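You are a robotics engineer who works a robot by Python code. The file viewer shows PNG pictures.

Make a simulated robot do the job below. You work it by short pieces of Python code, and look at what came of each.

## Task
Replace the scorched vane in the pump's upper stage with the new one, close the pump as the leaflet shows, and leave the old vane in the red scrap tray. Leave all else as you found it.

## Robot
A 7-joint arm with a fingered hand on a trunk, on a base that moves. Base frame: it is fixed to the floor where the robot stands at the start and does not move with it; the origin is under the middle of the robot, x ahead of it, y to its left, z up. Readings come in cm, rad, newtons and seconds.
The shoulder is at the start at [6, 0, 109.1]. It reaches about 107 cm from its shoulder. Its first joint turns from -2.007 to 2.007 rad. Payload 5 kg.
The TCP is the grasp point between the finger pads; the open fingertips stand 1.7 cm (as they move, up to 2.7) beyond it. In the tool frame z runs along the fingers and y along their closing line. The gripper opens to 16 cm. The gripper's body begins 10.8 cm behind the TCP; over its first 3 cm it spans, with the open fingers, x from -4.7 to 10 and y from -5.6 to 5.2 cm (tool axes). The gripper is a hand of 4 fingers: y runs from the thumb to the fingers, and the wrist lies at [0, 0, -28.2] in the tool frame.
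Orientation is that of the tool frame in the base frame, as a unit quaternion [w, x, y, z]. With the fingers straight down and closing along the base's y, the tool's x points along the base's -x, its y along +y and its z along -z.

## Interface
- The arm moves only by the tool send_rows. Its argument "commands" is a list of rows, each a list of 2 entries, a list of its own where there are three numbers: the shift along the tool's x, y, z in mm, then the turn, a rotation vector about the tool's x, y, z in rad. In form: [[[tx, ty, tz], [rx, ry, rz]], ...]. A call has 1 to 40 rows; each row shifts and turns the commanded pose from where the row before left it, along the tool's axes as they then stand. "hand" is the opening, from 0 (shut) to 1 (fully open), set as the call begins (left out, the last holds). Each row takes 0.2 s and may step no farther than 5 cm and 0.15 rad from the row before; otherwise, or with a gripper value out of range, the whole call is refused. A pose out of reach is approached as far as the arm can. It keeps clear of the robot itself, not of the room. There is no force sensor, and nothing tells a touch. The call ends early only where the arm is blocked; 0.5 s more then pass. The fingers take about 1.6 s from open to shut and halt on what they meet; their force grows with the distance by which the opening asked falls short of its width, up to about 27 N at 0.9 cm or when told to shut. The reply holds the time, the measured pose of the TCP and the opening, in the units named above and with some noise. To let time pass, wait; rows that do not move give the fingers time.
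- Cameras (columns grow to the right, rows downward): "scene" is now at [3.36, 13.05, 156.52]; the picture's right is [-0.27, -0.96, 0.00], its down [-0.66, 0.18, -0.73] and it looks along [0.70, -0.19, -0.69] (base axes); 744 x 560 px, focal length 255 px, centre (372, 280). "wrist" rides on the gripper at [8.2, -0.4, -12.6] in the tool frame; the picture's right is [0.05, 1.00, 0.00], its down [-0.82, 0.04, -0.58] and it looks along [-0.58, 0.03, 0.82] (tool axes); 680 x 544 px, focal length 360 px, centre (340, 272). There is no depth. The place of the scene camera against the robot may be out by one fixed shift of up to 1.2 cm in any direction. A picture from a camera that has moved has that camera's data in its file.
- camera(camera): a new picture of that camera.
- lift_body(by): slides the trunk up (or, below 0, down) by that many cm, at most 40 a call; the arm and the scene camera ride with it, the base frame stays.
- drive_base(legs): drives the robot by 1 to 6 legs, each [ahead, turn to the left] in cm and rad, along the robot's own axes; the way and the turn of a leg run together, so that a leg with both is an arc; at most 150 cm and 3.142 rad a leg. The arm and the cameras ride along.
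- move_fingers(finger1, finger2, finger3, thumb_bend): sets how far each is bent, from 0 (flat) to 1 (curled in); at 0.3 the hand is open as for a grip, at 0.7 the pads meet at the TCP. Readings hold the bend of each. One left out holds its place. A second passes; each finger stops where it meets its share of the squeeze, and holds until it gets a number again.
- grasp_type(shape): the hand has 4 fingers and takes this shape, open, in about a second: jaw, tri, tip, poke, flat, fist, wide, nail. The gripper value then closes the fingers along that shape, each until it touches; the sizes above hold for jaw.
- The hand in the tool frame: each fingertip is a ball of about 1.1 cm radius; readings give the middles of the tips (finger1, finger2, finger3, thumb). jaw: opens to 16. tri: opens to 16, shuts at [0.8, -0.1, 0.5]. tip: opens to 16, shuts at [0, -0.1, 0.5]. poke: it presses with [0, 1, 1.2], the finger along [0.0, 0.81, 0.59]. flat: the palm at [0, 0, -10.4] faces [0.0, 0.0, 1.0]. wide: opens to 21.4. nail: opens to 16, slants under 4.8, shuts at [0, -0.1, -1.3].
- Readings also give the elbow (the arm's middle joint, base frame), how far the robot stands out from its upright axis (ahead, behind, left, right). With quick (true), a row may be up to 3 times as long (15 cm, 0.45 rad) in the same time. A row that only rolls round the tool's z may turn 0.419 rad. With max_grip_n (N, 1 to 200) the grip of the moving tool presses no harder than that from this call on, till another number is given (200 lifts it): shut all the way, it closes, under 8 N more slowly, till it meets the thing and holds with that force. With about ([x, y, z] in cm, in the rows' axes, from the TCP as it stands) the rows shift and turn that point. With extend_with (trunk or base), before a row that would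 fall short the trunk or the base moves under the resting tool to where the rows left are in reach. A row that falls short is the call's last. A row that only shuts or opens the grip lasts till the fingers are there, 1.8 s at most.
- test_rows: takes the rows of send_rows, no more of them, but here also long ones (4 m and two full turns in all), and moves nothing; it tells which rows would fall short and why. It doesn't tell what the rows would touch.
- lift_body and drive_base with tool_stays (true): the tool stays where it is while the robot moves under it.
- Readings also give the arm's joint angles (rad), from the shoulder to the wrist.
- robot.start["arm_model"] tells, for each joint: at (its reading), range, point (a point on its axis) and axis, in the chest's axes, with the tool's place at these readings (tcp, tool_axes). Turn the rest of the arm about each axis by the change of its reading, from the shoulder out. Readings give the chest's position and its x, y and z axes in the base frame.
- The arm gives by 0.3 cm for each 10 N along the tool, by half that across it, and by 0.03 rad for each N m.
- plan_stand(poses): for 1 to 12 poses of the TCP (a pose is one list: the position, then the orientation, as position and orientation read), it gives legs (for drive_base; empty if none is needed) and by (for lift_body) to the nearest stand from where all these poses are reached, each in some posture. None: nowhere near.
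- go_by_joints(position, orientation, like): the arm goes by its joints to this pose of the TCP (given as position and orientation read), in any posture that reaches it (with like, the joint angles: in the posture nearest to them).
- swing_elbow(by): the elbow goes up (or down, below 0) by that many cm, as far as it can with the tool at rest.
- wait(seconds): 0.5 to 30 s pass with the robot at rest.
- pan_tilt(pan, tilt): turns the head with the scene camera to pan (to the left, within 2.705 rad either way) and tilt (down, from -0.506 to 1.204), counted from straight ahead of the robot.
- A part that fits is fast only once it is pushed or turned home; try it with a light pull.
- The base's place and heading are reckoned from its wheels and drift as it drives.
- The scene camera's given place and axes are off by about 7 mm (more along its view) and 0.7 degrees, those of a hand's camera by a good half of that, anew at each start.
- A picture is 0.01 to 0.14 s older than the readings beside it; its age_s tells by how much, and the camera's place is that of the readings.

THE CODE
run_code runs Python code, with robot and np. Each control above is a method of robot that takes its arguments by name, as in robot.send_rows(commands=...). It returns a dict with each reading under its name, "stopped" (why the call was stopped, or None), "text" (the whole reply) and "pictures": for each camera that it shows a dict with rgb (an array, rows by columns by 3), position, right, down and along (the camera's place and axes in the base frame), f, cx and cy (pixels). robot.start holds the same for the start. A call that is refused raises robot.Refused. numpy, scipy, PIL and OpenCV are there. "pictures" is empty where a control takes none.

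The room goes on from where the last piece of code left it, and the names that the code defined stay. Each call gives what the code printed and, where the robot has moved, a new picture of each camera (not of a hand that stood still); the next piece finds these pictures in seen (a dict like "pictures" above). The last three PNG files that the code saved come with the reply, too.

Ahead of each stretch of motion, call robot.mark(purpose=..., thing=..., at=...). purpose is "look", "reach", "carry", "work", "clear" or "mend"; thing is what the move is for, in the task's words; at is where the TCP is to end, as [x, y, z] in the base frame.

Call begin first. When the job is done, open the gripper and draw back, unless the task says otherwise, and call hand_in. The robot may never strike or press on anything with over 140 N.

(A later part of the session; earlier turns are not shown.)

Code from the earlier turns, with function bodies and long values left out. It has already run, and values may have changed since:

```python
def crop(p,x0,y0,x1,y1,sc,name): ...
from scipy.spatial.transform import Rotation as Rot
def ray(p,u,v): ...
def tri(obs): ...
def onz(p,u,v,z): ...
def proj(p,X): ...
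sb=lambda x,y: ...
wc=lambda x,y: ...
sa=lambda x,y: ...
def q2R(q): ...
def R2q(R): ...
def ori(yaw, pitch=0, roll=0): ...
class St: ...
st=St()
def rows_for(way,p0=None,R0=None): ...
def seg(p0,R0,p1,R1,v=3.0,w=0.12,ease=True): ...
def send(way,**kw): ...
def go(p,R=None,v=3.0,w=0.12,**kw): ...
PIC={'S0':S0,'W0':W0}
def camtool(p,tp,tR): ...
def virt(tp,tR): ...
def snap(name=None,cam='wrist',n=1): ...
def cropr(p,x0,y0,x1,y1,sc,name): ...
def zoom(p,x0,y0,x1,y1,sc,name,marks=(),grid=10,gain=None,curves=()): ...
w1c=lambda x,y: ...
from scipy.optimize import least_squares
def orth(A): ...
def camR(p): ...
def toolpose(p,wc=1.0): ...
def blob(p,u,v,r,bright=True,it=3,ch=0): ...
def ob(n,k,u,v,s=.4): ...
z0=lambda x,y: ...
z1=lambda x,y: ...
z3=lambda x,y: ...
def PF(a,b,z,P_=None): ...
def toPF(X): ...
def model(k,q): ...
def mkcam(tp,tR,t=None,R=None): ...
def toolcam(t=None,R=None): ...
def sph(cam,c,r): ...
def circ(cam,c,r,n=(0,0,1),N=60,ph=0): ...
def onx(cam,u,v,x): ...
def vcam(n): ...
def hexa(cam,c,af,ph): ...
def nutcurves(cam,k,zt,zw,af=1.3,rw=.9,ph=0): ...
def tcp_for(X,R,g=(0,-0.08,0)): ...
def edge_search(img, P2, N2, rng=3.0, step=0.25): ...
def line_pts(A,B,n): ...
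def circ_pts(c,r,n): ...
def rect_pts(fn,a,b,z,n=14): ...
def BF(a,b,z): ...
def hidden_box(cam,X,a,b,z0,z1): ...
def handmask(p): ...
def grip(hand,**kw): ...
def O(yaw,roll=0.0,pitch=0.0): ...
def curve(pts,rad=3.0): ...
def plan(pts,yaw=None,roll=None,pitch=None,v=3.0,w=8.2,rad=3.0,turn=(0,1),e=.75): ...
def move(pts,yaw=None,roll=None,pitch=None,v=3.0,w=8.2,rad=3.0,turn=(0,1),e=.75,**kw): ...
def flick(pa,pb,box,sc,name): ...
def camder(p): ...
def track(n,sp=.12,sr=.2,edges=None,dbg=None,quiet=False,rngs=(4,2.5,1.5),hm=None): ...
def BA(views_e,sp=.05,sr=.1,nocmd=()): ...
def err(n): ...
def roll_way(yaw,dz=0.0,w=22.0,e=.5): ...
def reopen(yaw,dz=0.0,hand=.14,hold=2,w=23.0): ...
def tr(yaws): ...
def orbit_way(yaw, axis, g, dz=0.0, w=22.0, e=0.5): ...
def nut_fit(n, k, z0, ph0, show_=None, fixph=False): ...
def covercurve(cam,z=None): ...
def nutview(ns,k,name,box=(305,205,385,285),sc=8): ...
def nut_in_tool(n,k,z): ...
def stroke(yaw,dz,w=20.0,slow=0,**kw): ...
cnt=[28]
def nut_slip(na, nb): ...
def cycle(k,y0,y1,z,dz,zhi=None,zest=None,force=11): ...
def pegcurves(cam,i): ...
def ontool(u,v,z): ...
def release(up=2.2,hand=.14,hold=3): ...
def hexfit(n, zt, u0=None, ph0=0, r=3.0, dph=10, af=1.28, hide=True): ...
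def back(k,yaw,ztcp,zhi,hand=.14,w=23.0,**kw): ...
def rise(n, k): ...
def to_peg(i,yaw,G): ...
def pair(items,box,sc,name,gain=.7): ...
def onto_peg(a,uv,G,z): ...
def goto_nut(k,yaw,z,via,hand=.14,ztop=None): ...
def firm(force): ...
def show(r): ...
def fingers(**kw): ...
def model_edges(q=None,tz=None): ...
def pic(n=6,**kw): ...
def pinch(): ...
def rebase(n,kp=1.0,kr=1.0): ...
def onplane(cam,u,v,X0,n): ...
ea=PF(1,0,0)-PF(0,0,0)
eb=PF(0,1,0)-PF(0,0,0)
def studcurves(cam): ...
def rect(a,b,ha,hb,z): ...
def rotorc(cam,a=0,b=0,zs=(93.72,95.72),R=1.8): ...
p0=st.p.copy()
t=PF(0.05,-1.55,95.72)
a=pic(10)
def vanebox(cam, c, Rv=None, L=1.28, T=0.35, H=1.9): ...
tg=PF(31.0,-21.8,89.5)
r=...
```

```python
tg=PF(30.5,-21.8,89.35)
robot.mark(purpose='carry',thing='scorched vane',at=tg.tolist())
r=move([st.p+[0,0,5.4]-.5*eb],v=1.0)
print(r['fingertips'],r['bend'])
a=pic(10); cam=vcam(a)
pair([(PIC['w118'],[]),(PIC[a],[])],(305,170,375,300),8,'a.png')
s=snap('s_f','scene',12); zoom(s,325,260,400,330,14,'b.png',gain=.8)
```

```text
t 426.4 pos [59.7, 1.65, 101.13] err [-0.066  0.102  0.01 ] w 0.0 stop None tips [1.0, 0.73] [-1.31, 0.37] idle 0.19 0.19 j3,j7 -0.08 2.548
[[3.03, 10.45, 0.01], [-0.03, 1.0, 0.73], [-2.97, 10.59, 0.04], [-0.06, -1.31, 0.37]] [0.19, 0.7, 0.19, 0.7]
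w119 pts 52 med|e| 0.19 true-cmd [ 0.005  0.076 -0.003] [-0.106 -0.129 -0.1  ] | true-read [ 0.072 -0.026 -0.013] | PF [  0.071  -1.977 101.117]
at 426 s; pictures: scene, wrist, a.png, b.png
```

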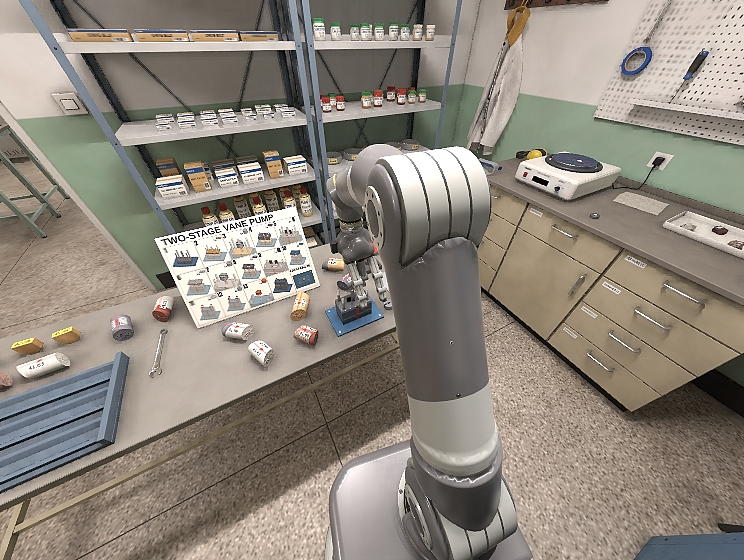

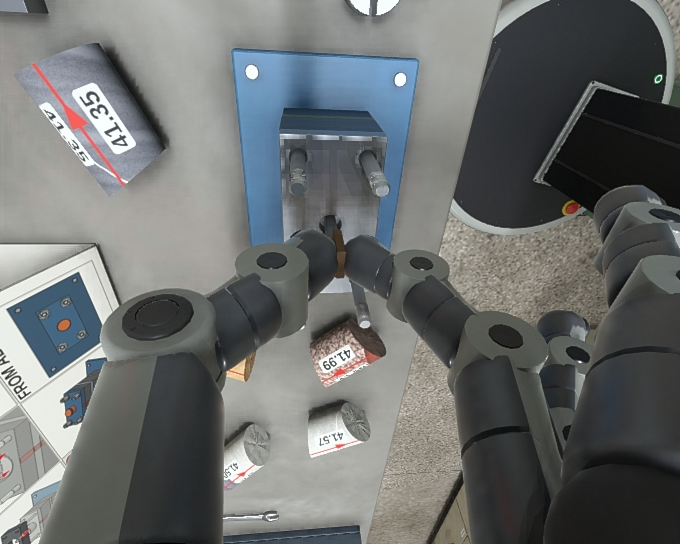

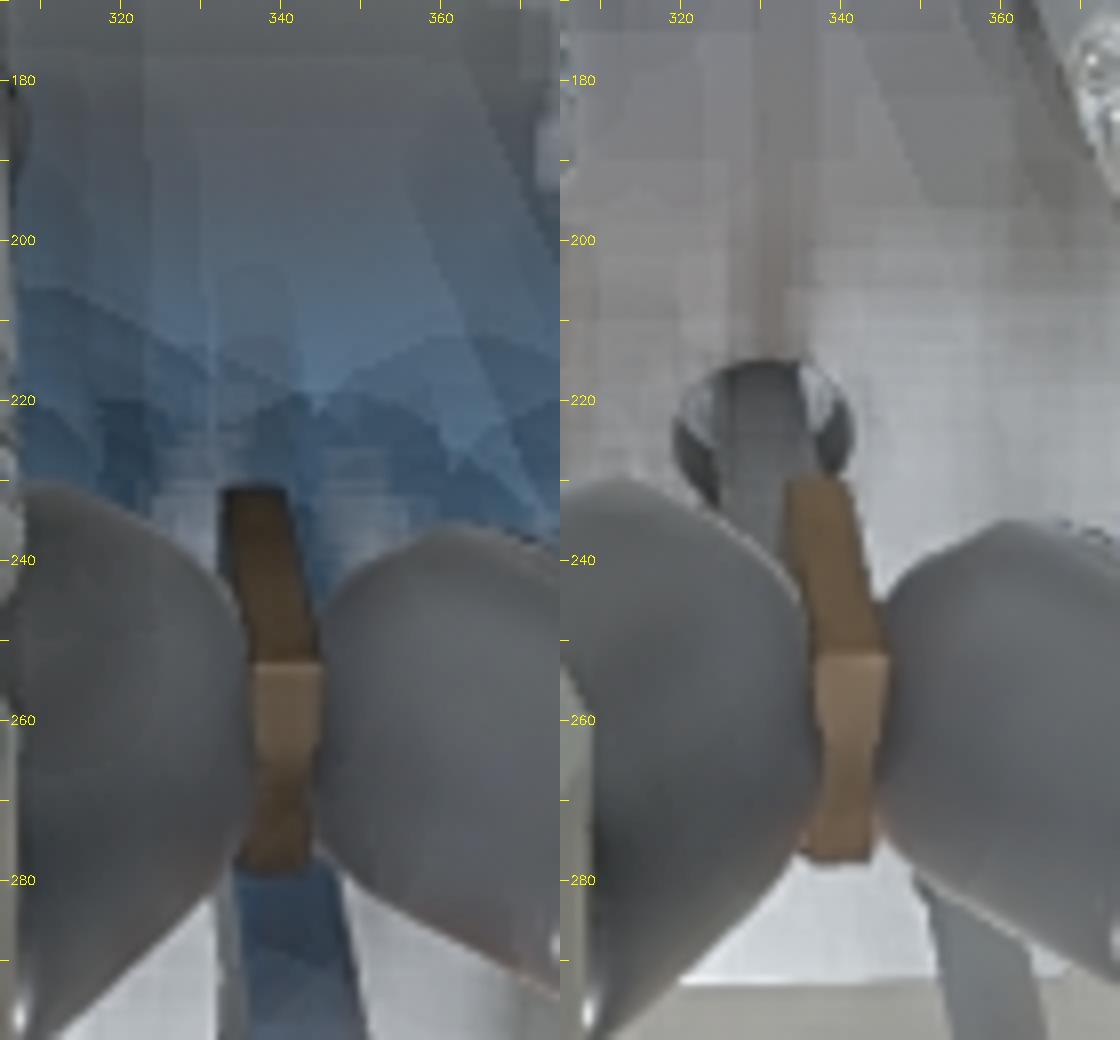

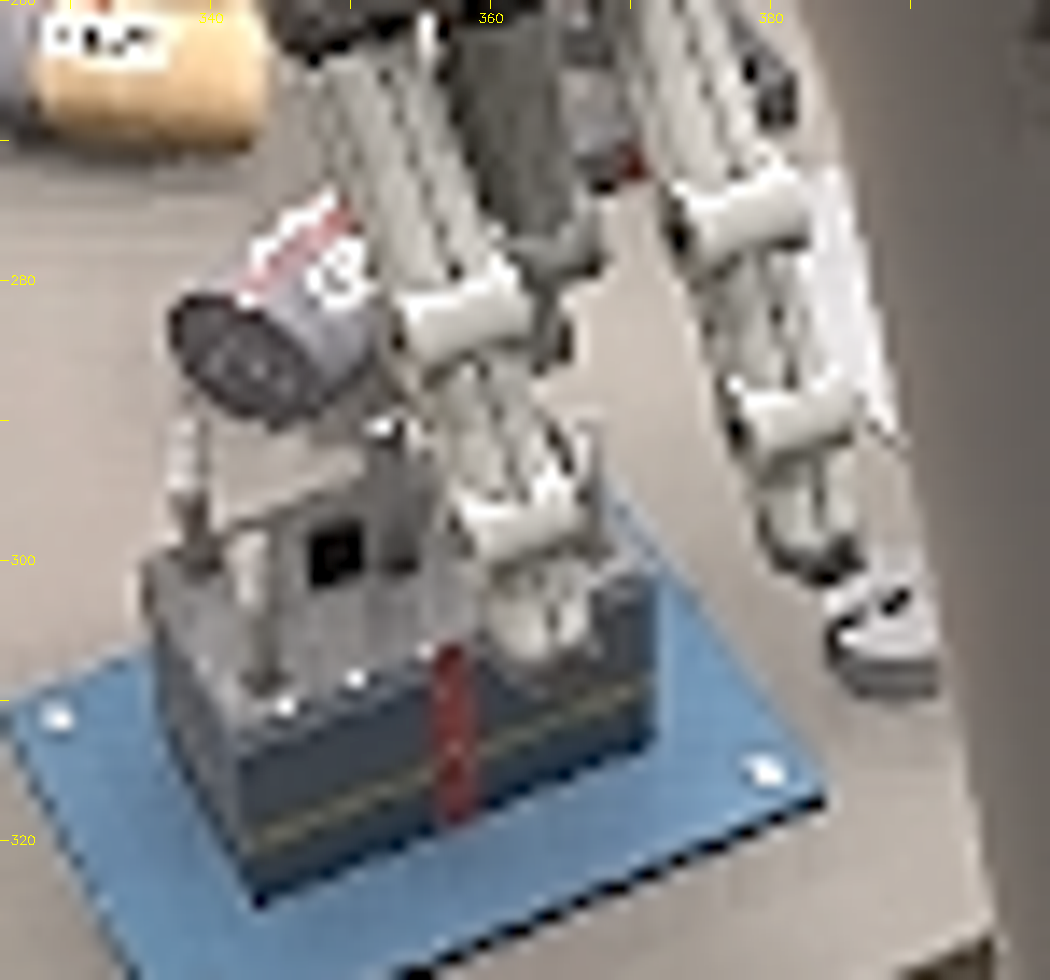

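```python
r=move([PF(8,-8,103.5),PF(28.5,-20.8,98),tg],yaw=-100,roll=28,turn=(0.03,.85),v=2.6,rad=5)
a='w120'; cnt[0]=120; snap(a,n=6)
zoom(PIC[a],140,60,540,420,3,'a.png',grid=20,gain=.8)
print(toPF(np.array(r['position'])),r['joint angles'],r['chest position'])
```

```text
t 432.8 pos [93.75, -11.13, 89.37] err [0.059 0.22  0.02 ] w 0.0 stop None tips [1.0, 0.73] [-1.31, 0.37] idle 0.19 0.19 j3,j7 0.508 -0.29
[ 30.604 -21.597  89.37 ] [0.339, 1.169, 0.508, 0.749, -0.716, 0.951, -0.29] [0.09, -0.0, 109.1]
at 433 s; pictures: scene, wrist, a.png
```

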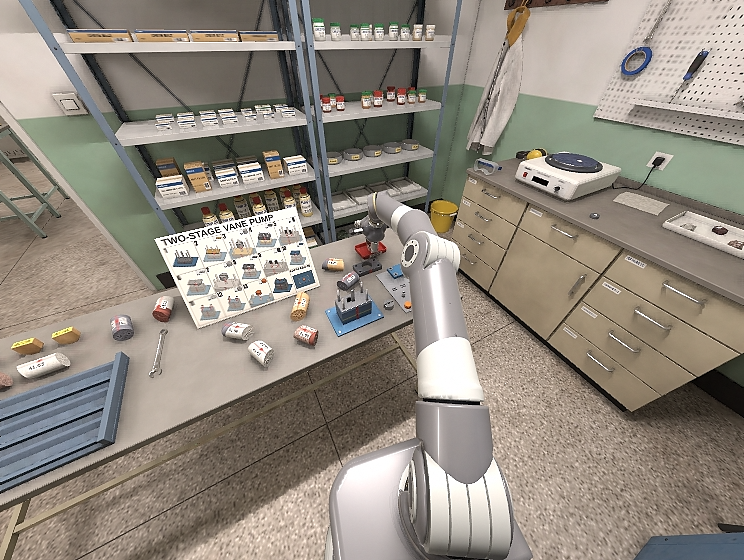

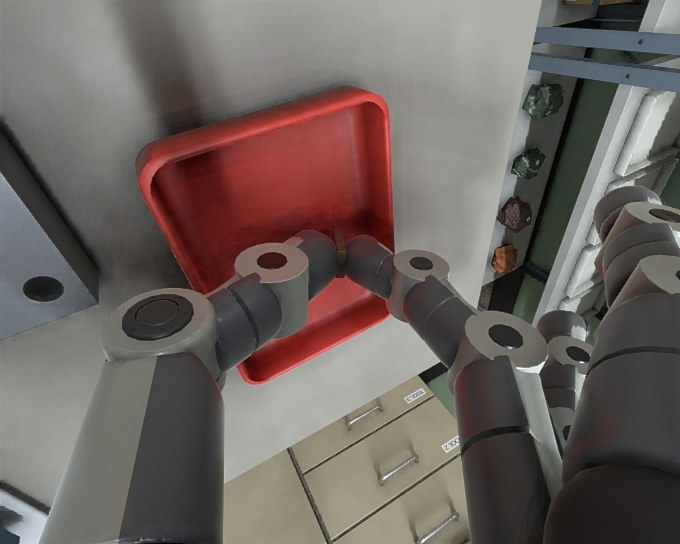

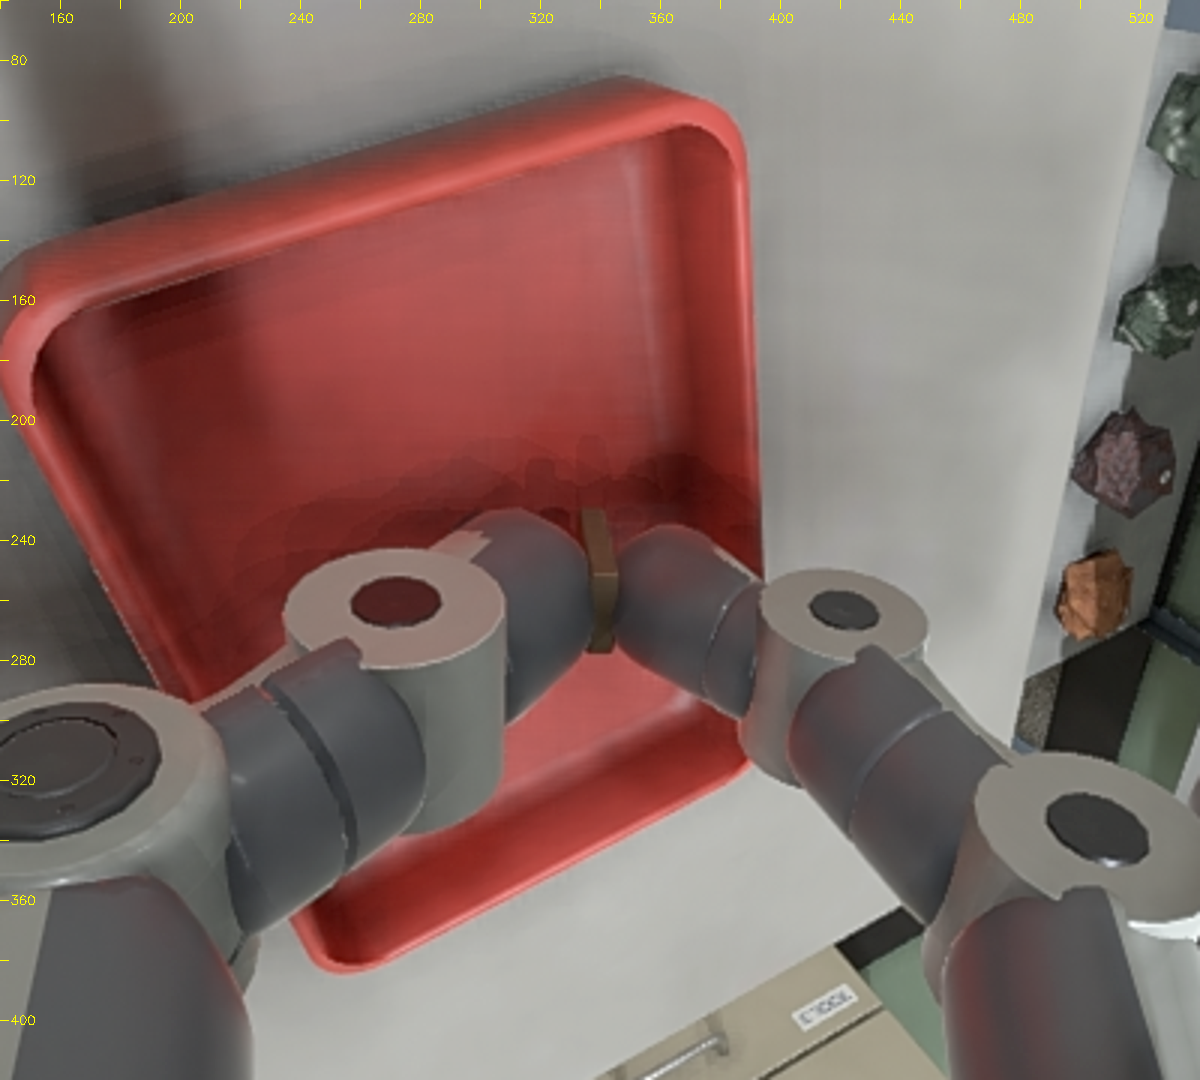

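```python
robot.mark(purpose='clear',thing='scorched vane',at=(st.p+[0,0,4]).tolist())
p0=st.p.copy()
r=send([(p0+[0,0,z],st.R) for z in(0,0,0,0,.3,1.1,2.4,4.0)],hand=1.4/16,max_grip_n=12)
a='w121'; cnt[0]=121; snap(a,n=6)
zoom(PIC[a],140,60,540,420,3,'a.png',grid=20,gain=.8)
# rotor model
def rotor_edges(c,psi=0,R=1.79,z=0):
    # c: (a,b) centre, top face at height z; returns list of polylines
    u=np.cos(np.radians(psi))*ea+np.sin(np.radians(psi))*eb; v=np.cross([0,0,1],u); C=PF(c[0],c[1],z)
    P=lambda x,y:C+x*u+y*v
    hw=.225; out=[]
    for s in(-1,1):
        t=np.linspace(-np.arccos(hw/R),np.arccos(hw/R),30); out.append(np.array([P(s*R*np.cos(k),R*np.sin(k)) for k in t]))
        e=np.sqrt(R*R-hw*hw); out.append(np.array([P(-hw,s*e),P(-hw,s*.75),P(hw,s*.75),P(hw,s*e)]))
    out.append(np.array([P(-.325,-.52),P(.325,-.52),P(.325,.52),P(-.325,.52),P(-.325,-.52)]))
    return out
cam=vcam('w116')
zoom(PIC['w116'],290,165,390,265,11,'b.png',gain=.7,curves=[proj(cam,x) for x in rotor_edges((-2.5,-12.27),0,z=88.35)])
```

```text
t 435.7 pos [93.76, -11.2, 93.26] err [ 0.069  0.15  -0.09 ] w 1.3 stop None tips [1.79, 0.7] [-1.93, 0.42] idle 0.02 0.02 j3,j7 0.504 -0.332
at 436 s; pictures: scene, wrist, a.png, b.png
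```

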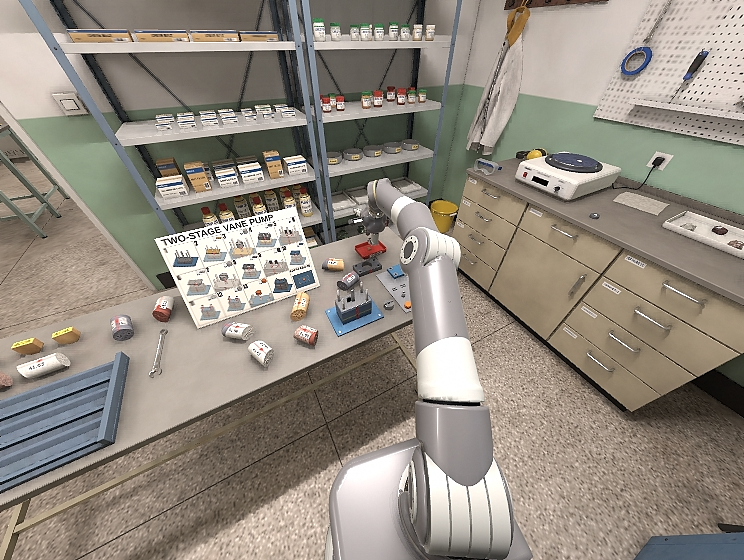

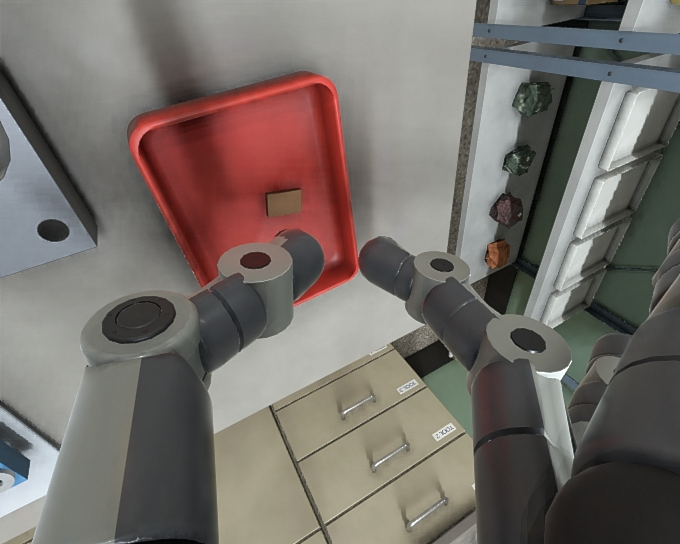

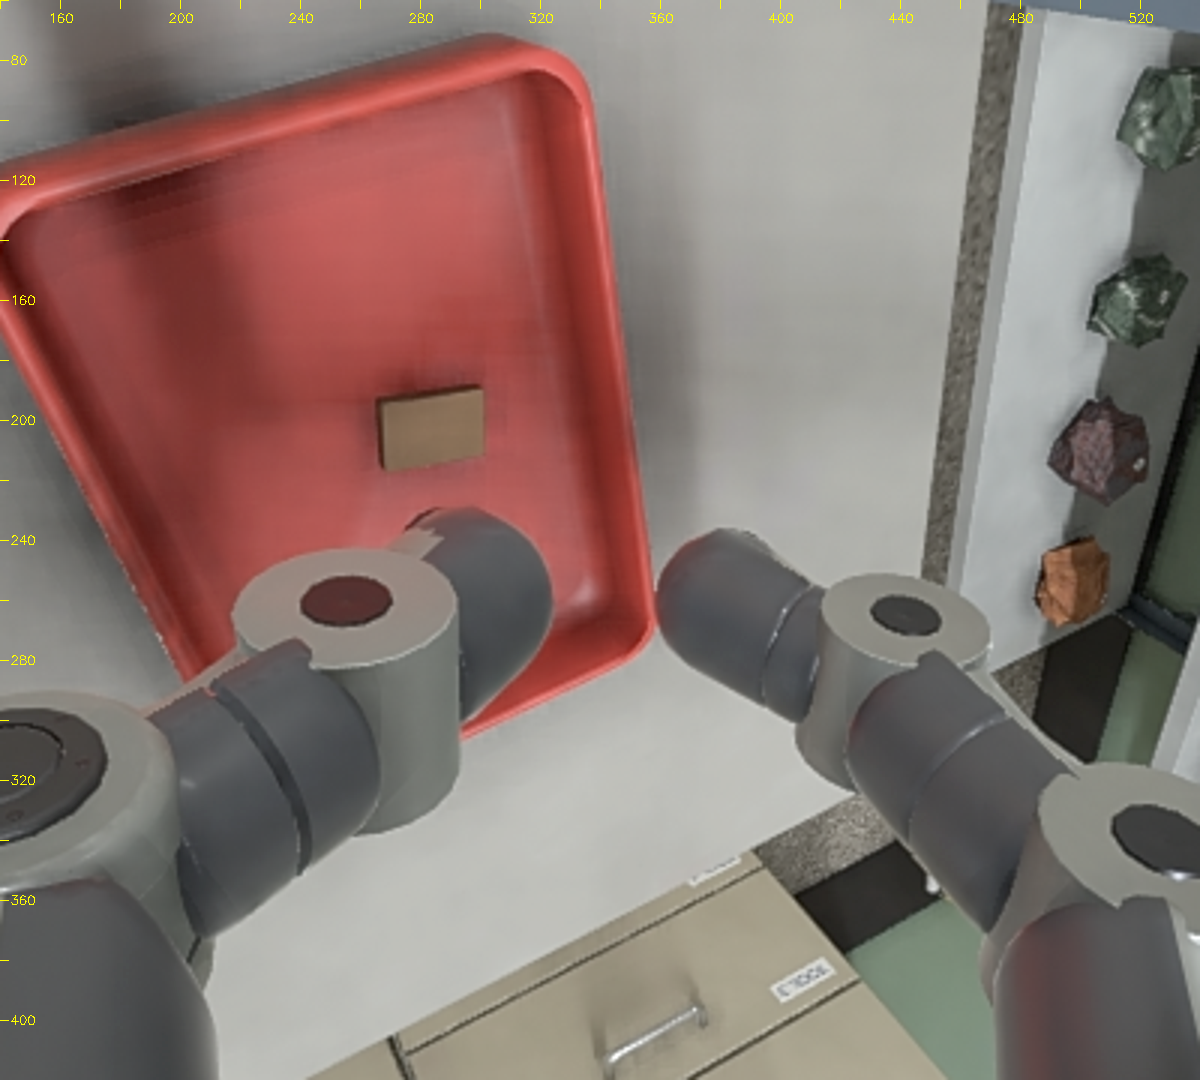

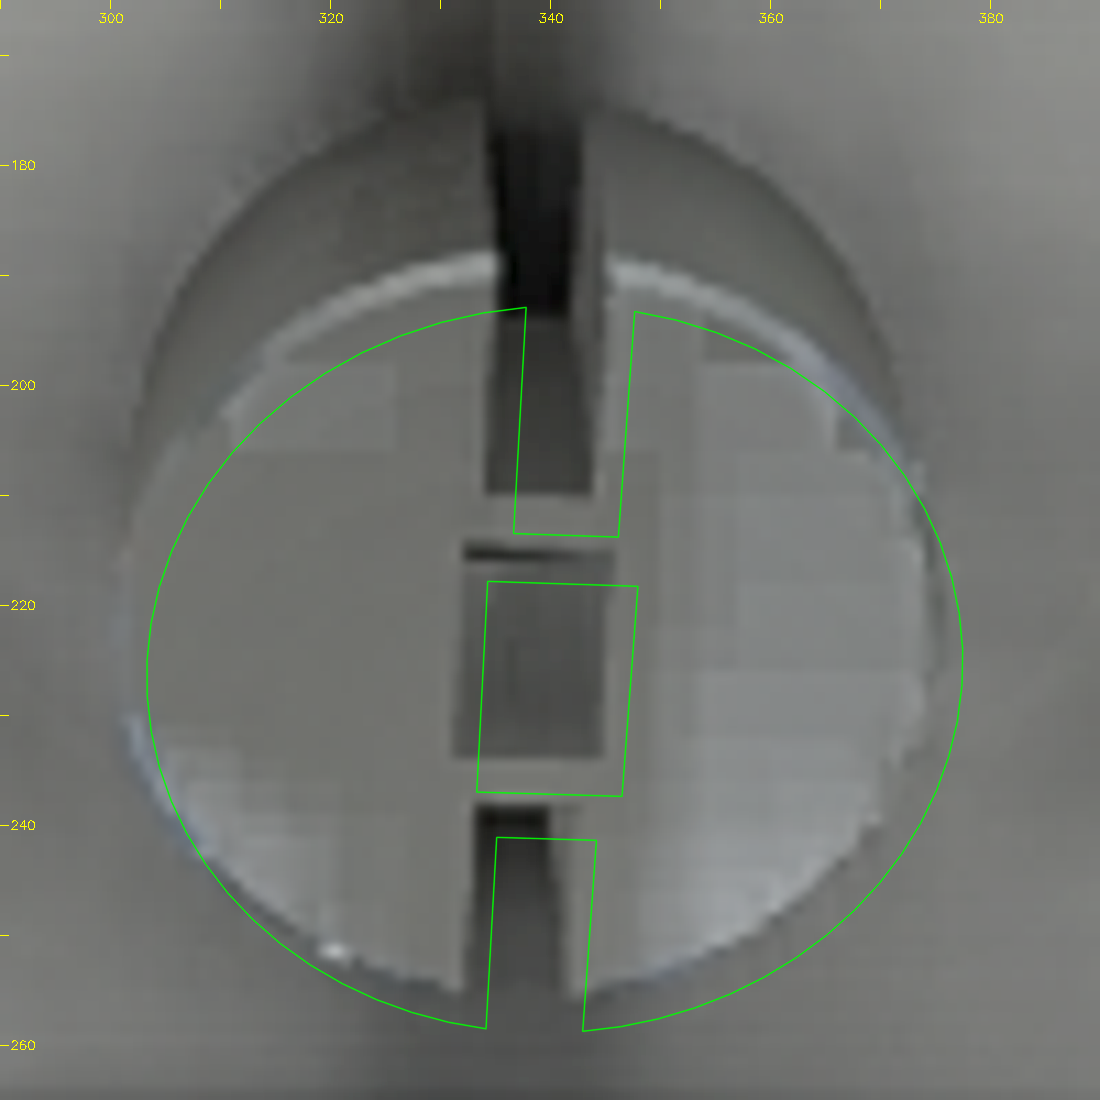

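```python
t=PF(-2.45,-12.35,91.0)
robot.mark(purpose='reach',thing='rotor',at=PF(-2.45,-12.35,88.25).tolist())
r=move([PF(26,-20.5,97),PF(-2.45,-12.35,97),t],yaw=-90,roll=2,turn=(0,.75),v=3.0,rad=4,hand=4.7/16)
a=pic(10); cam=vcam(a)
zoom(PIC[a],280,165,400,285,9,'a.png',gain=.7,curves=[proj(cam,x) for x in rotor_edges((-2.45,-12.35),0,z=88.35)])
print(r['joint angles'])
```

```text
t 440.0 pos [59.44, -8.88, 90.97] err [-0.05   0.168 -0.03 ] w 4.61 stop None tips [3.37, 0.69] [-3.76, 0.4] idle 0.02 0.02 j3,j7 0.607 -0.351
w122 pts 75 med|e| 0.28 true-cmd [ 0.024  0.148 -0.023] [-0.105 -0.107  0.088] | true-read [ 0.075 -0.02   0.007] | PF [ -2.395 -12.211  90.977]
[0.651, 0.541, 0.607, 1.819, -0.653, 1.011, -0.351]
at 440 s; pictures: scene, wrist, a.png
```

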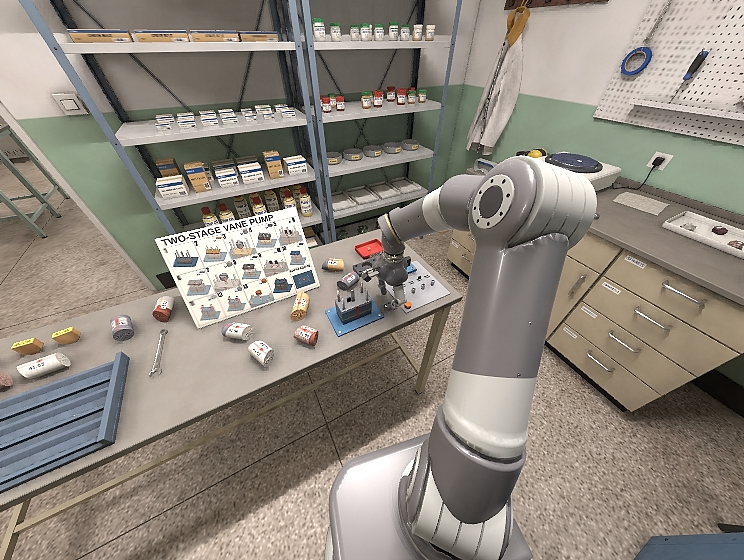

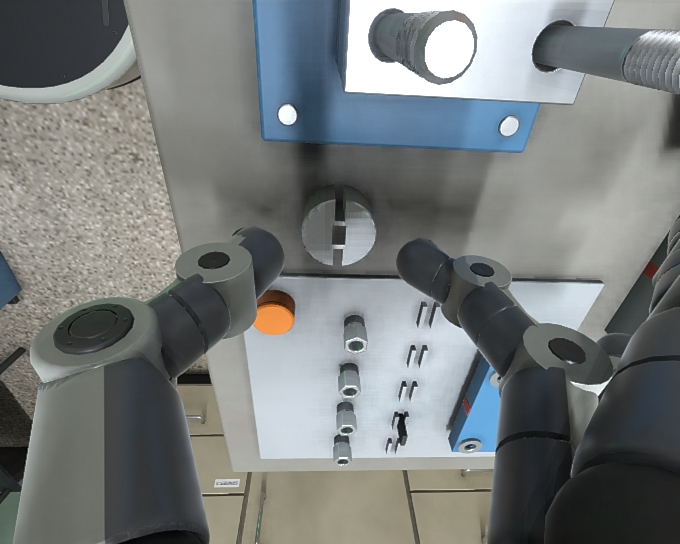

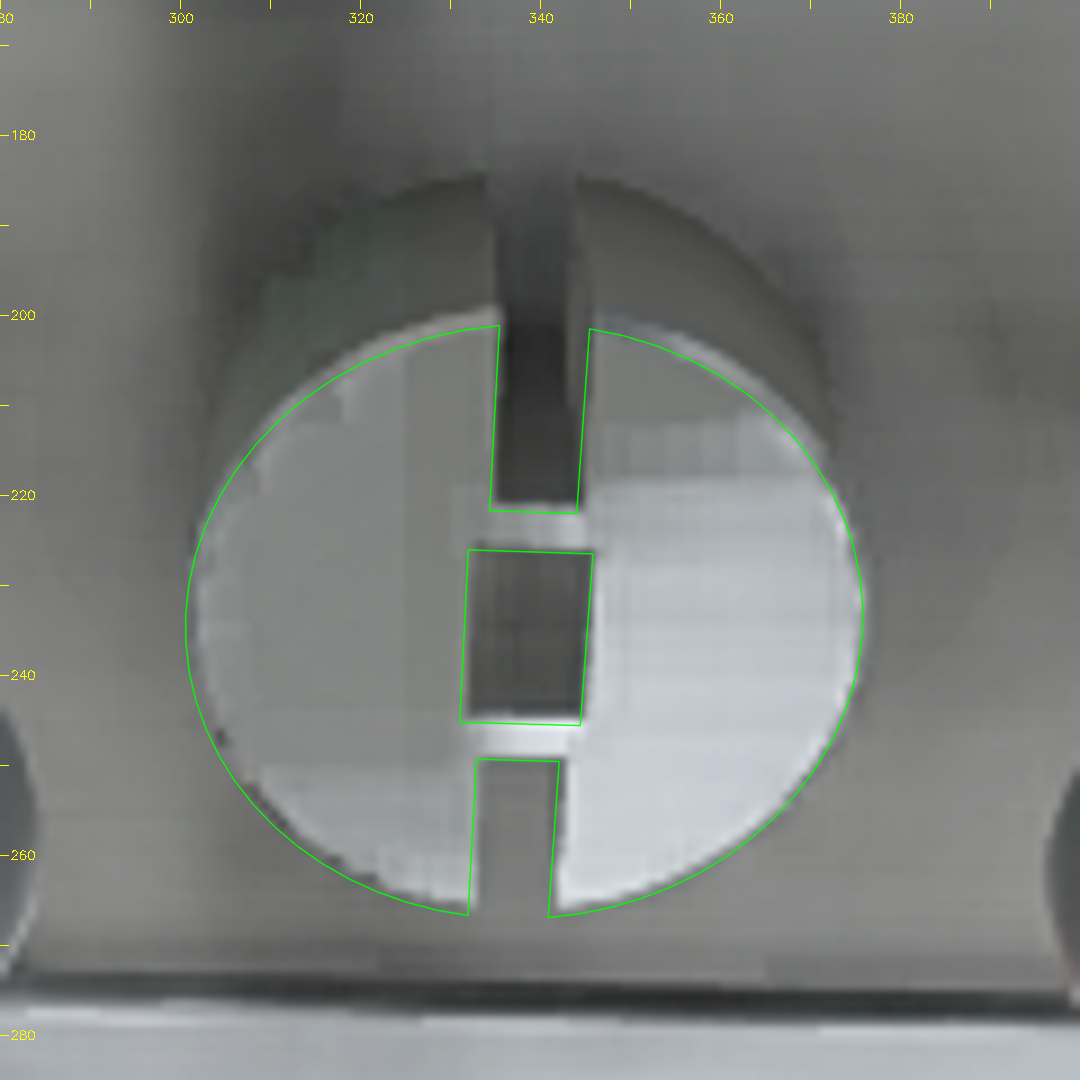

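```python
rebase('w122',1,.6)
t=PF(-2.42,-12.31,88.27)
r=move([t],v=.7)
a=pic(6); cam=vcam(a)
r=grip(0,max_grip_n=12)
b=pic(10); camb=vcam(b)
pair([(PIC[a],[proj(cam,x) for x in rotor_edges((-2.42,-12.31),0,z=88.35)]),(PIC[b],[proj(camb,x) for x in rotor_edges((-2.42,-12.31),0,z=88.35)])],(285,195,400,310),6,'a.png')
print(r['fingertips'])
```

```text
t 441.5 pos [59.61, -9.22, 88.14] err [ 0.099 -0.218 -0.13 ] w 4.61 stop None tips [3.37, 0.69] [-3.76, 0.4] idle 0.02 0.02 j3,j7 0.581 -0.312
w123 pts 59 med|e| 0.25 true-cmd [ 0.138 -0.11  -0.042] [-0.074 -0.164  0.022] | true-read [0.04  0.108 0.088] | PF [ -2.308 -12.446  88.228]
t 443.0 pos [59.6, -9.21, 88.14] err [ 0.089 -0.208 -0.13 ] w 3.09 stop None tips [2.61, 0.55] [-2.89, 0.48] idle 0.14 0.14 j3,j7 0.581 -0.312
w124 pts 54 med|e| 0.26 true-cmd [ 0.14  -0.098 -0.057] [-0.095 -0.205  0.061] | true-read [0.052 0.11  0.073] | PF [ -2.303 -12.435  88.213]
[[3.04, 11.09, -0.4], [-0.02, 2.61, 0.55], [-2.99, 11.13, -0.43], [-0.03, -2.89, 0.48]]
at 443 s; pictures: scene, wrist, a.png
```

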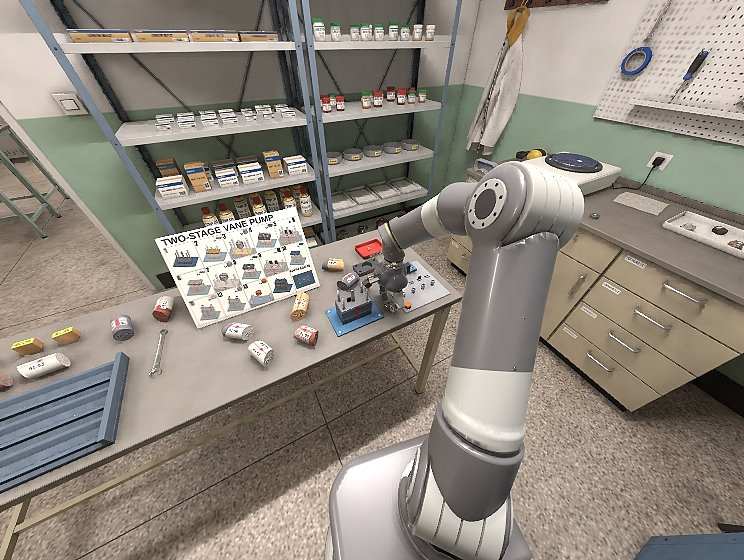

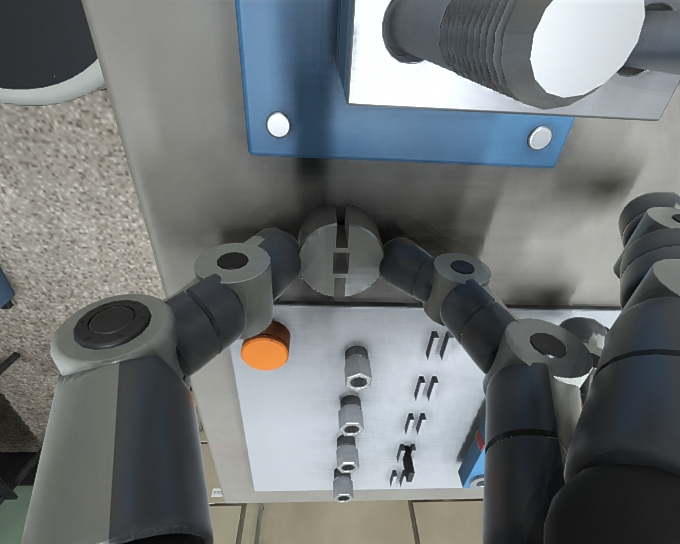

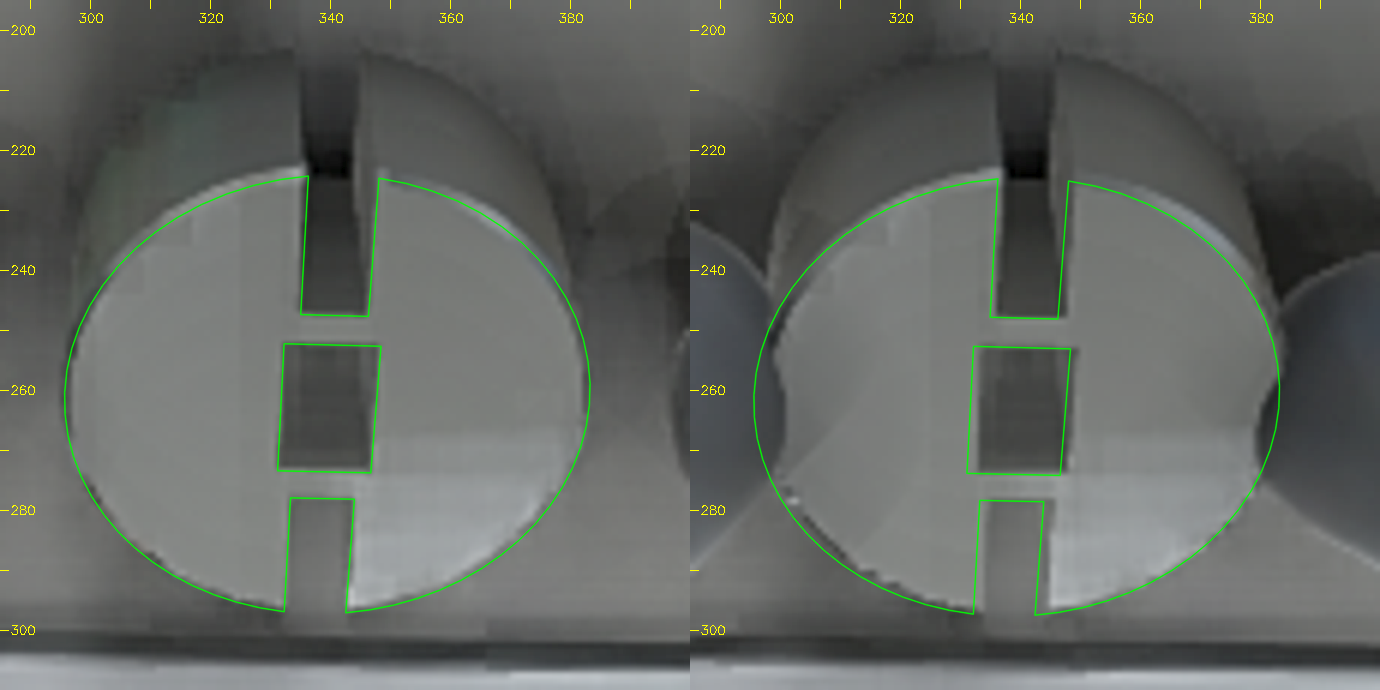

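```python
t=PF(0,-0.1,100.85)
robot.mark(purpose='carry',thing='rotor',at=PF(0,-.1,95.6).tolist())
rebase('w124',.6,.6)
r=move([st.p+[0,0,13.6],PF(0,-.1,102.6),t],v=2.4,rad=2.5,e=.9)
a=pic(16); cam=vcam(a)
zoom(PIC[a],280,130,400,310,7,'a.png',gain=.7)
print(r['fingertips'],r['joint angles'])
```

```text
t 446.6 pos [59.25, 3.47, 100.95] err [-0.057  0.026  0.1  ] w 3.13 stop None tips [2.61, 0.55] [-2.89, 0.48] idle 0.24 0.24 j3,j7 0.686 -0.272
w125 pts 102 med|e| 0.23 true-cmd [ 0.013 -0.018  0.091] [-0.011  0.295  0.117] | true-read [ 0.07  -0.045 -0.009] | PF [  0.009  -0.121 100.941]
[[2.97, 9.73, 0.44], [-0.02, 2.61, 0.55], [-2.99, 9.65, 0.4], [-0.03, -2.89, 0.48]] [0.489, 0.398, 0.686, 1.745, -0.63, 1.257, -0.272]
at 447 s; pictures: scene, wrist, a.png
```

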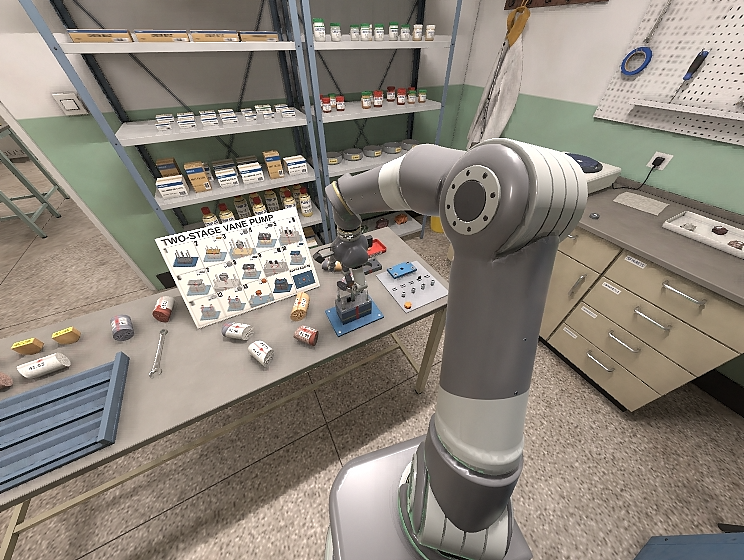

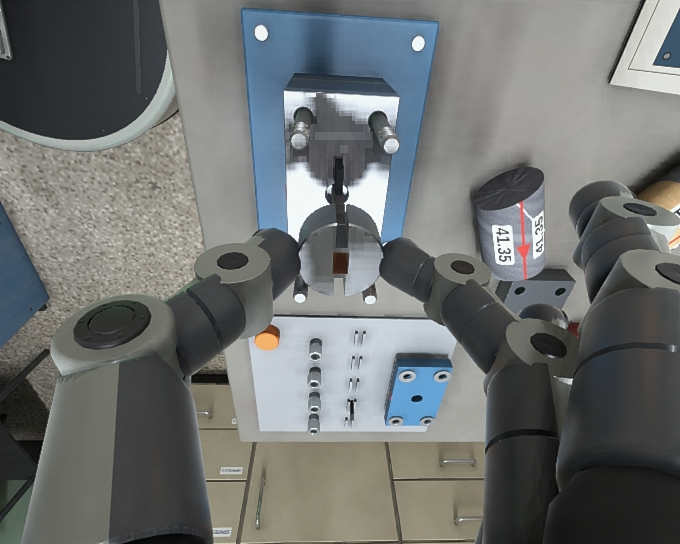

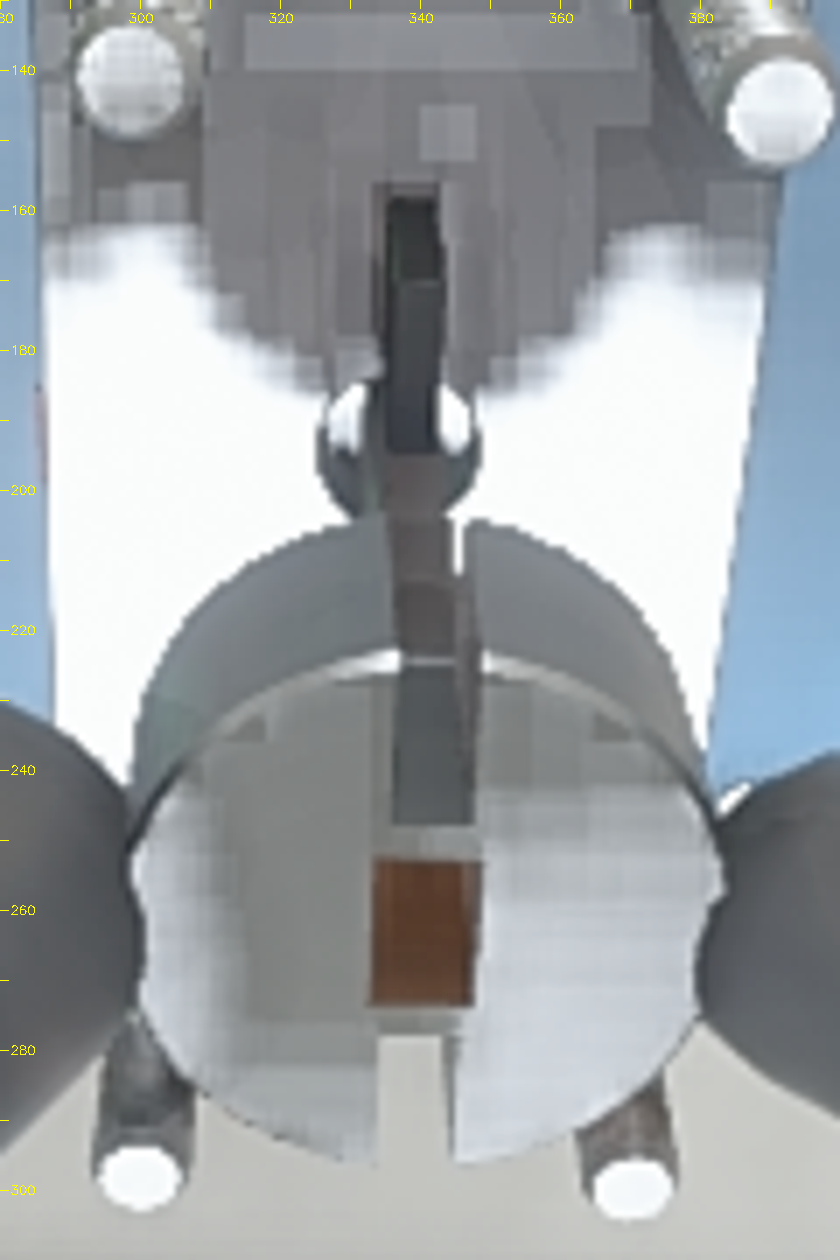

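```python
RD=dict(R=1.785,hw=.225,se=.75,ha=.32,hb=.52,H=1.97)
def rotor_pts(d=RD):
    # rotor frame: origin top centre, x across slots, y along slots, z up; returns points, directions, kinds
    X=[];D=[];K=[]
    def seg(p,q,n,k,m=.12):
        p,q=np.array(p,float),np.array(q,float)
        for t in np.linspace(m,1-m,n): X.append(p+t*(q-p)); D.append((q-p)/np.linalg.norm(q-p)); K.append(k)
    R,hw,se,ha,hb,H=[d[k] for k in('R','hw','se','ha','hb','H')]; e=np.sqrt(R*R-hw*hw)
    for s in(-1,1):
        for u in(-1,1):
            seg((u*hw,s*se,0),(u*hw,s*e,0),6,('slot',s,u)); seg((u*hw,s*e,0),(u*hw,s*e,-H),6,('mouth',s,u))
        seg((-hw,s*se,0),(hw,s*se,0),2,('end',s,0),.35)
        seg((-ha,s*hb,0),(ha,s*hb,0),3,('hend',s,0),.3); seg((s*ha,-hb,0),(s*ha,hb,0),5,('hside',0,s),.2)
        for z,k in((0,'top'),(-H,'bot')):
            for t in np.r_[np.linspace(-58,-12,12),np.linspace(12,58,12)]:
                t=np.radians(t); X.append([R*np.sin(t),s*R*np.cos(t),z]); D.append([np.cos(t),-s*np.sin(t),0]); K.append((k,s,0))
    return np.array(X),np.array(D),K
def rotorfit(n,c0,free_tilt=True,dims=False,cam=None,zprior=.05,quiet=False,d0=None,occl=lambda U:np.ones(len(U),bool)):
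    cam=cam or vcam(n); img=PIC[n]['rgb'].astype(float); d0=dict(d0 or RD); keys=list(d0)
    near=1 if (cam['position']-PF(*c0))@eb>0 else -1
    M0=np.c_[ea,eb,[0,0,1]]
    def model(x):
        d={k:d0[k]+(x[6+i] if dims else 0) for i,k in enumerate(keys)}
        X,D,K=rotor_pts(d); M=M0@Rot.from_rotvec(np.radians(x[3:6])).as_matrix()
        return PF(*c0)+M0@x[:3]+X@M.T,D@M.T,K
    x=np.zeros(6+(len(keys) if dims else 0))
    X,D,K=model(x); use=np.array([not((k[0] in('mouth','bot') and k[1]!=near) or (k[0]=='top' and k[1]==near)) for k in K])
    for rng in(3,1.5,1):
        X,D,K=model(x); U=proj(cam,X); T=proj(cam,X+.01*D)-U; T/=np.linalg.norm(T,axis=1)[:,None]; N=np.c_[-T[:,1],T[:,0]]
        off,g=edge_search(img,U,N,rng); ok=use&(g>10)&occl(U); Uo=U+N*off[:,None]
        f=lambda x:np.r_[((proj(cam,model(x)[0])-Uo)*N).sum(1)[ok]/.35,x[2]/zprior,x[3:5]/(1.5 if free_tilt else .05),x[6:]/.05]
        s=least_squares(f,x,loss='cauchy'); x=s.x
    c=np.array(c0)+x[:3]
    if not quiet: print(n,'centre',c,'tilt',x[3:5],'yaw %.2f'%x[5],'n',ok.sum(),'med %.2f'%np.median(np.abs(s.fun[:ok.sum()])*.35),{k:round(d0[k]+x[6+i],3) for i,k in enumerate(keys)} if dims else '')
    return c,x[3:6],Uo[ok]
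for n in('w111','w112'): rotorfit(n,(0,0,95.7),False,True)
rotorfit('w122',(-2.42,-12.31,88.33),False,True); rotorfit('w123',(-2.42,-12.31,88.33),False,True)
for n,z in(('w113',96.82),('w114',98.32),('w125',101.03)):
    c,t,U=rotorfit(n,(0,0,z))
zoom(PIC['w125'],290,195,395,305,10,'a.png',gain=.7,marks=U)
```

```text
w111 centre [-0.019  0.044 95.7  ] tilt [-0.001 -0.001] yaw 0.45 n 91 med 0.17 {'R': np.float64(1.828), 'hw': np.float64(0.234), 'se': np.float64(0.744), 'ha': np.float64(0.33), 'hb': np.float64(0.509), 'H': np.float64(1.948)}
w112 centre [-0.003  0.057 95.706] tilt [-0.    -0.016] yaw 0.65 n 93 med 0.18 {'R': np.float64(1.816), 'hw': np.float64(0.236), 'se': np.float64(0.751), 'ha': np.float64(0.338), 'hb': np.float64(0.518), 'H': np.float64(1.981)}
w122 centre [ -2.419 -12.326  88.331] tilt [ 0.006 -0.001] yaw 0.51 n 93 med 0.11 {'R': np.float64(1.76), 'hw': np.float64(0.233), 'se': np.float64(0.757), 'ha': np.float64(0.322), 'hb': np.float64(0.515), 'H': np.float64(2.057)}
w123 centre [ -2.421 -12.31   88.331] tilt [0.002 0.004] yaw 0.53 n 89 med 0.13 {'R': np.float64(1.763), 'hw': np.float64(0.232), 'se': np.float64(0.747), 'ha': np.float64(0.319), 'hb': np.float64(0.518), 'H': np.float64(2.006)}
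w113 centre [ 0.015 -0.063 97.057] tilt [-0.312 -0.673] yaw 0.66 n 103 med 0.22 
w114 centre [ 0.008 -0.046 98.494] tilt [-0.915 -0.584] yaw 0.42 n 100 med 0.24 
w125 centre [ -0.045  -0.073 100.95 ] tilt [0.736 0.638] yaw 0.95 n 104 med 0.22
at 447 s; pictures: a.png
```

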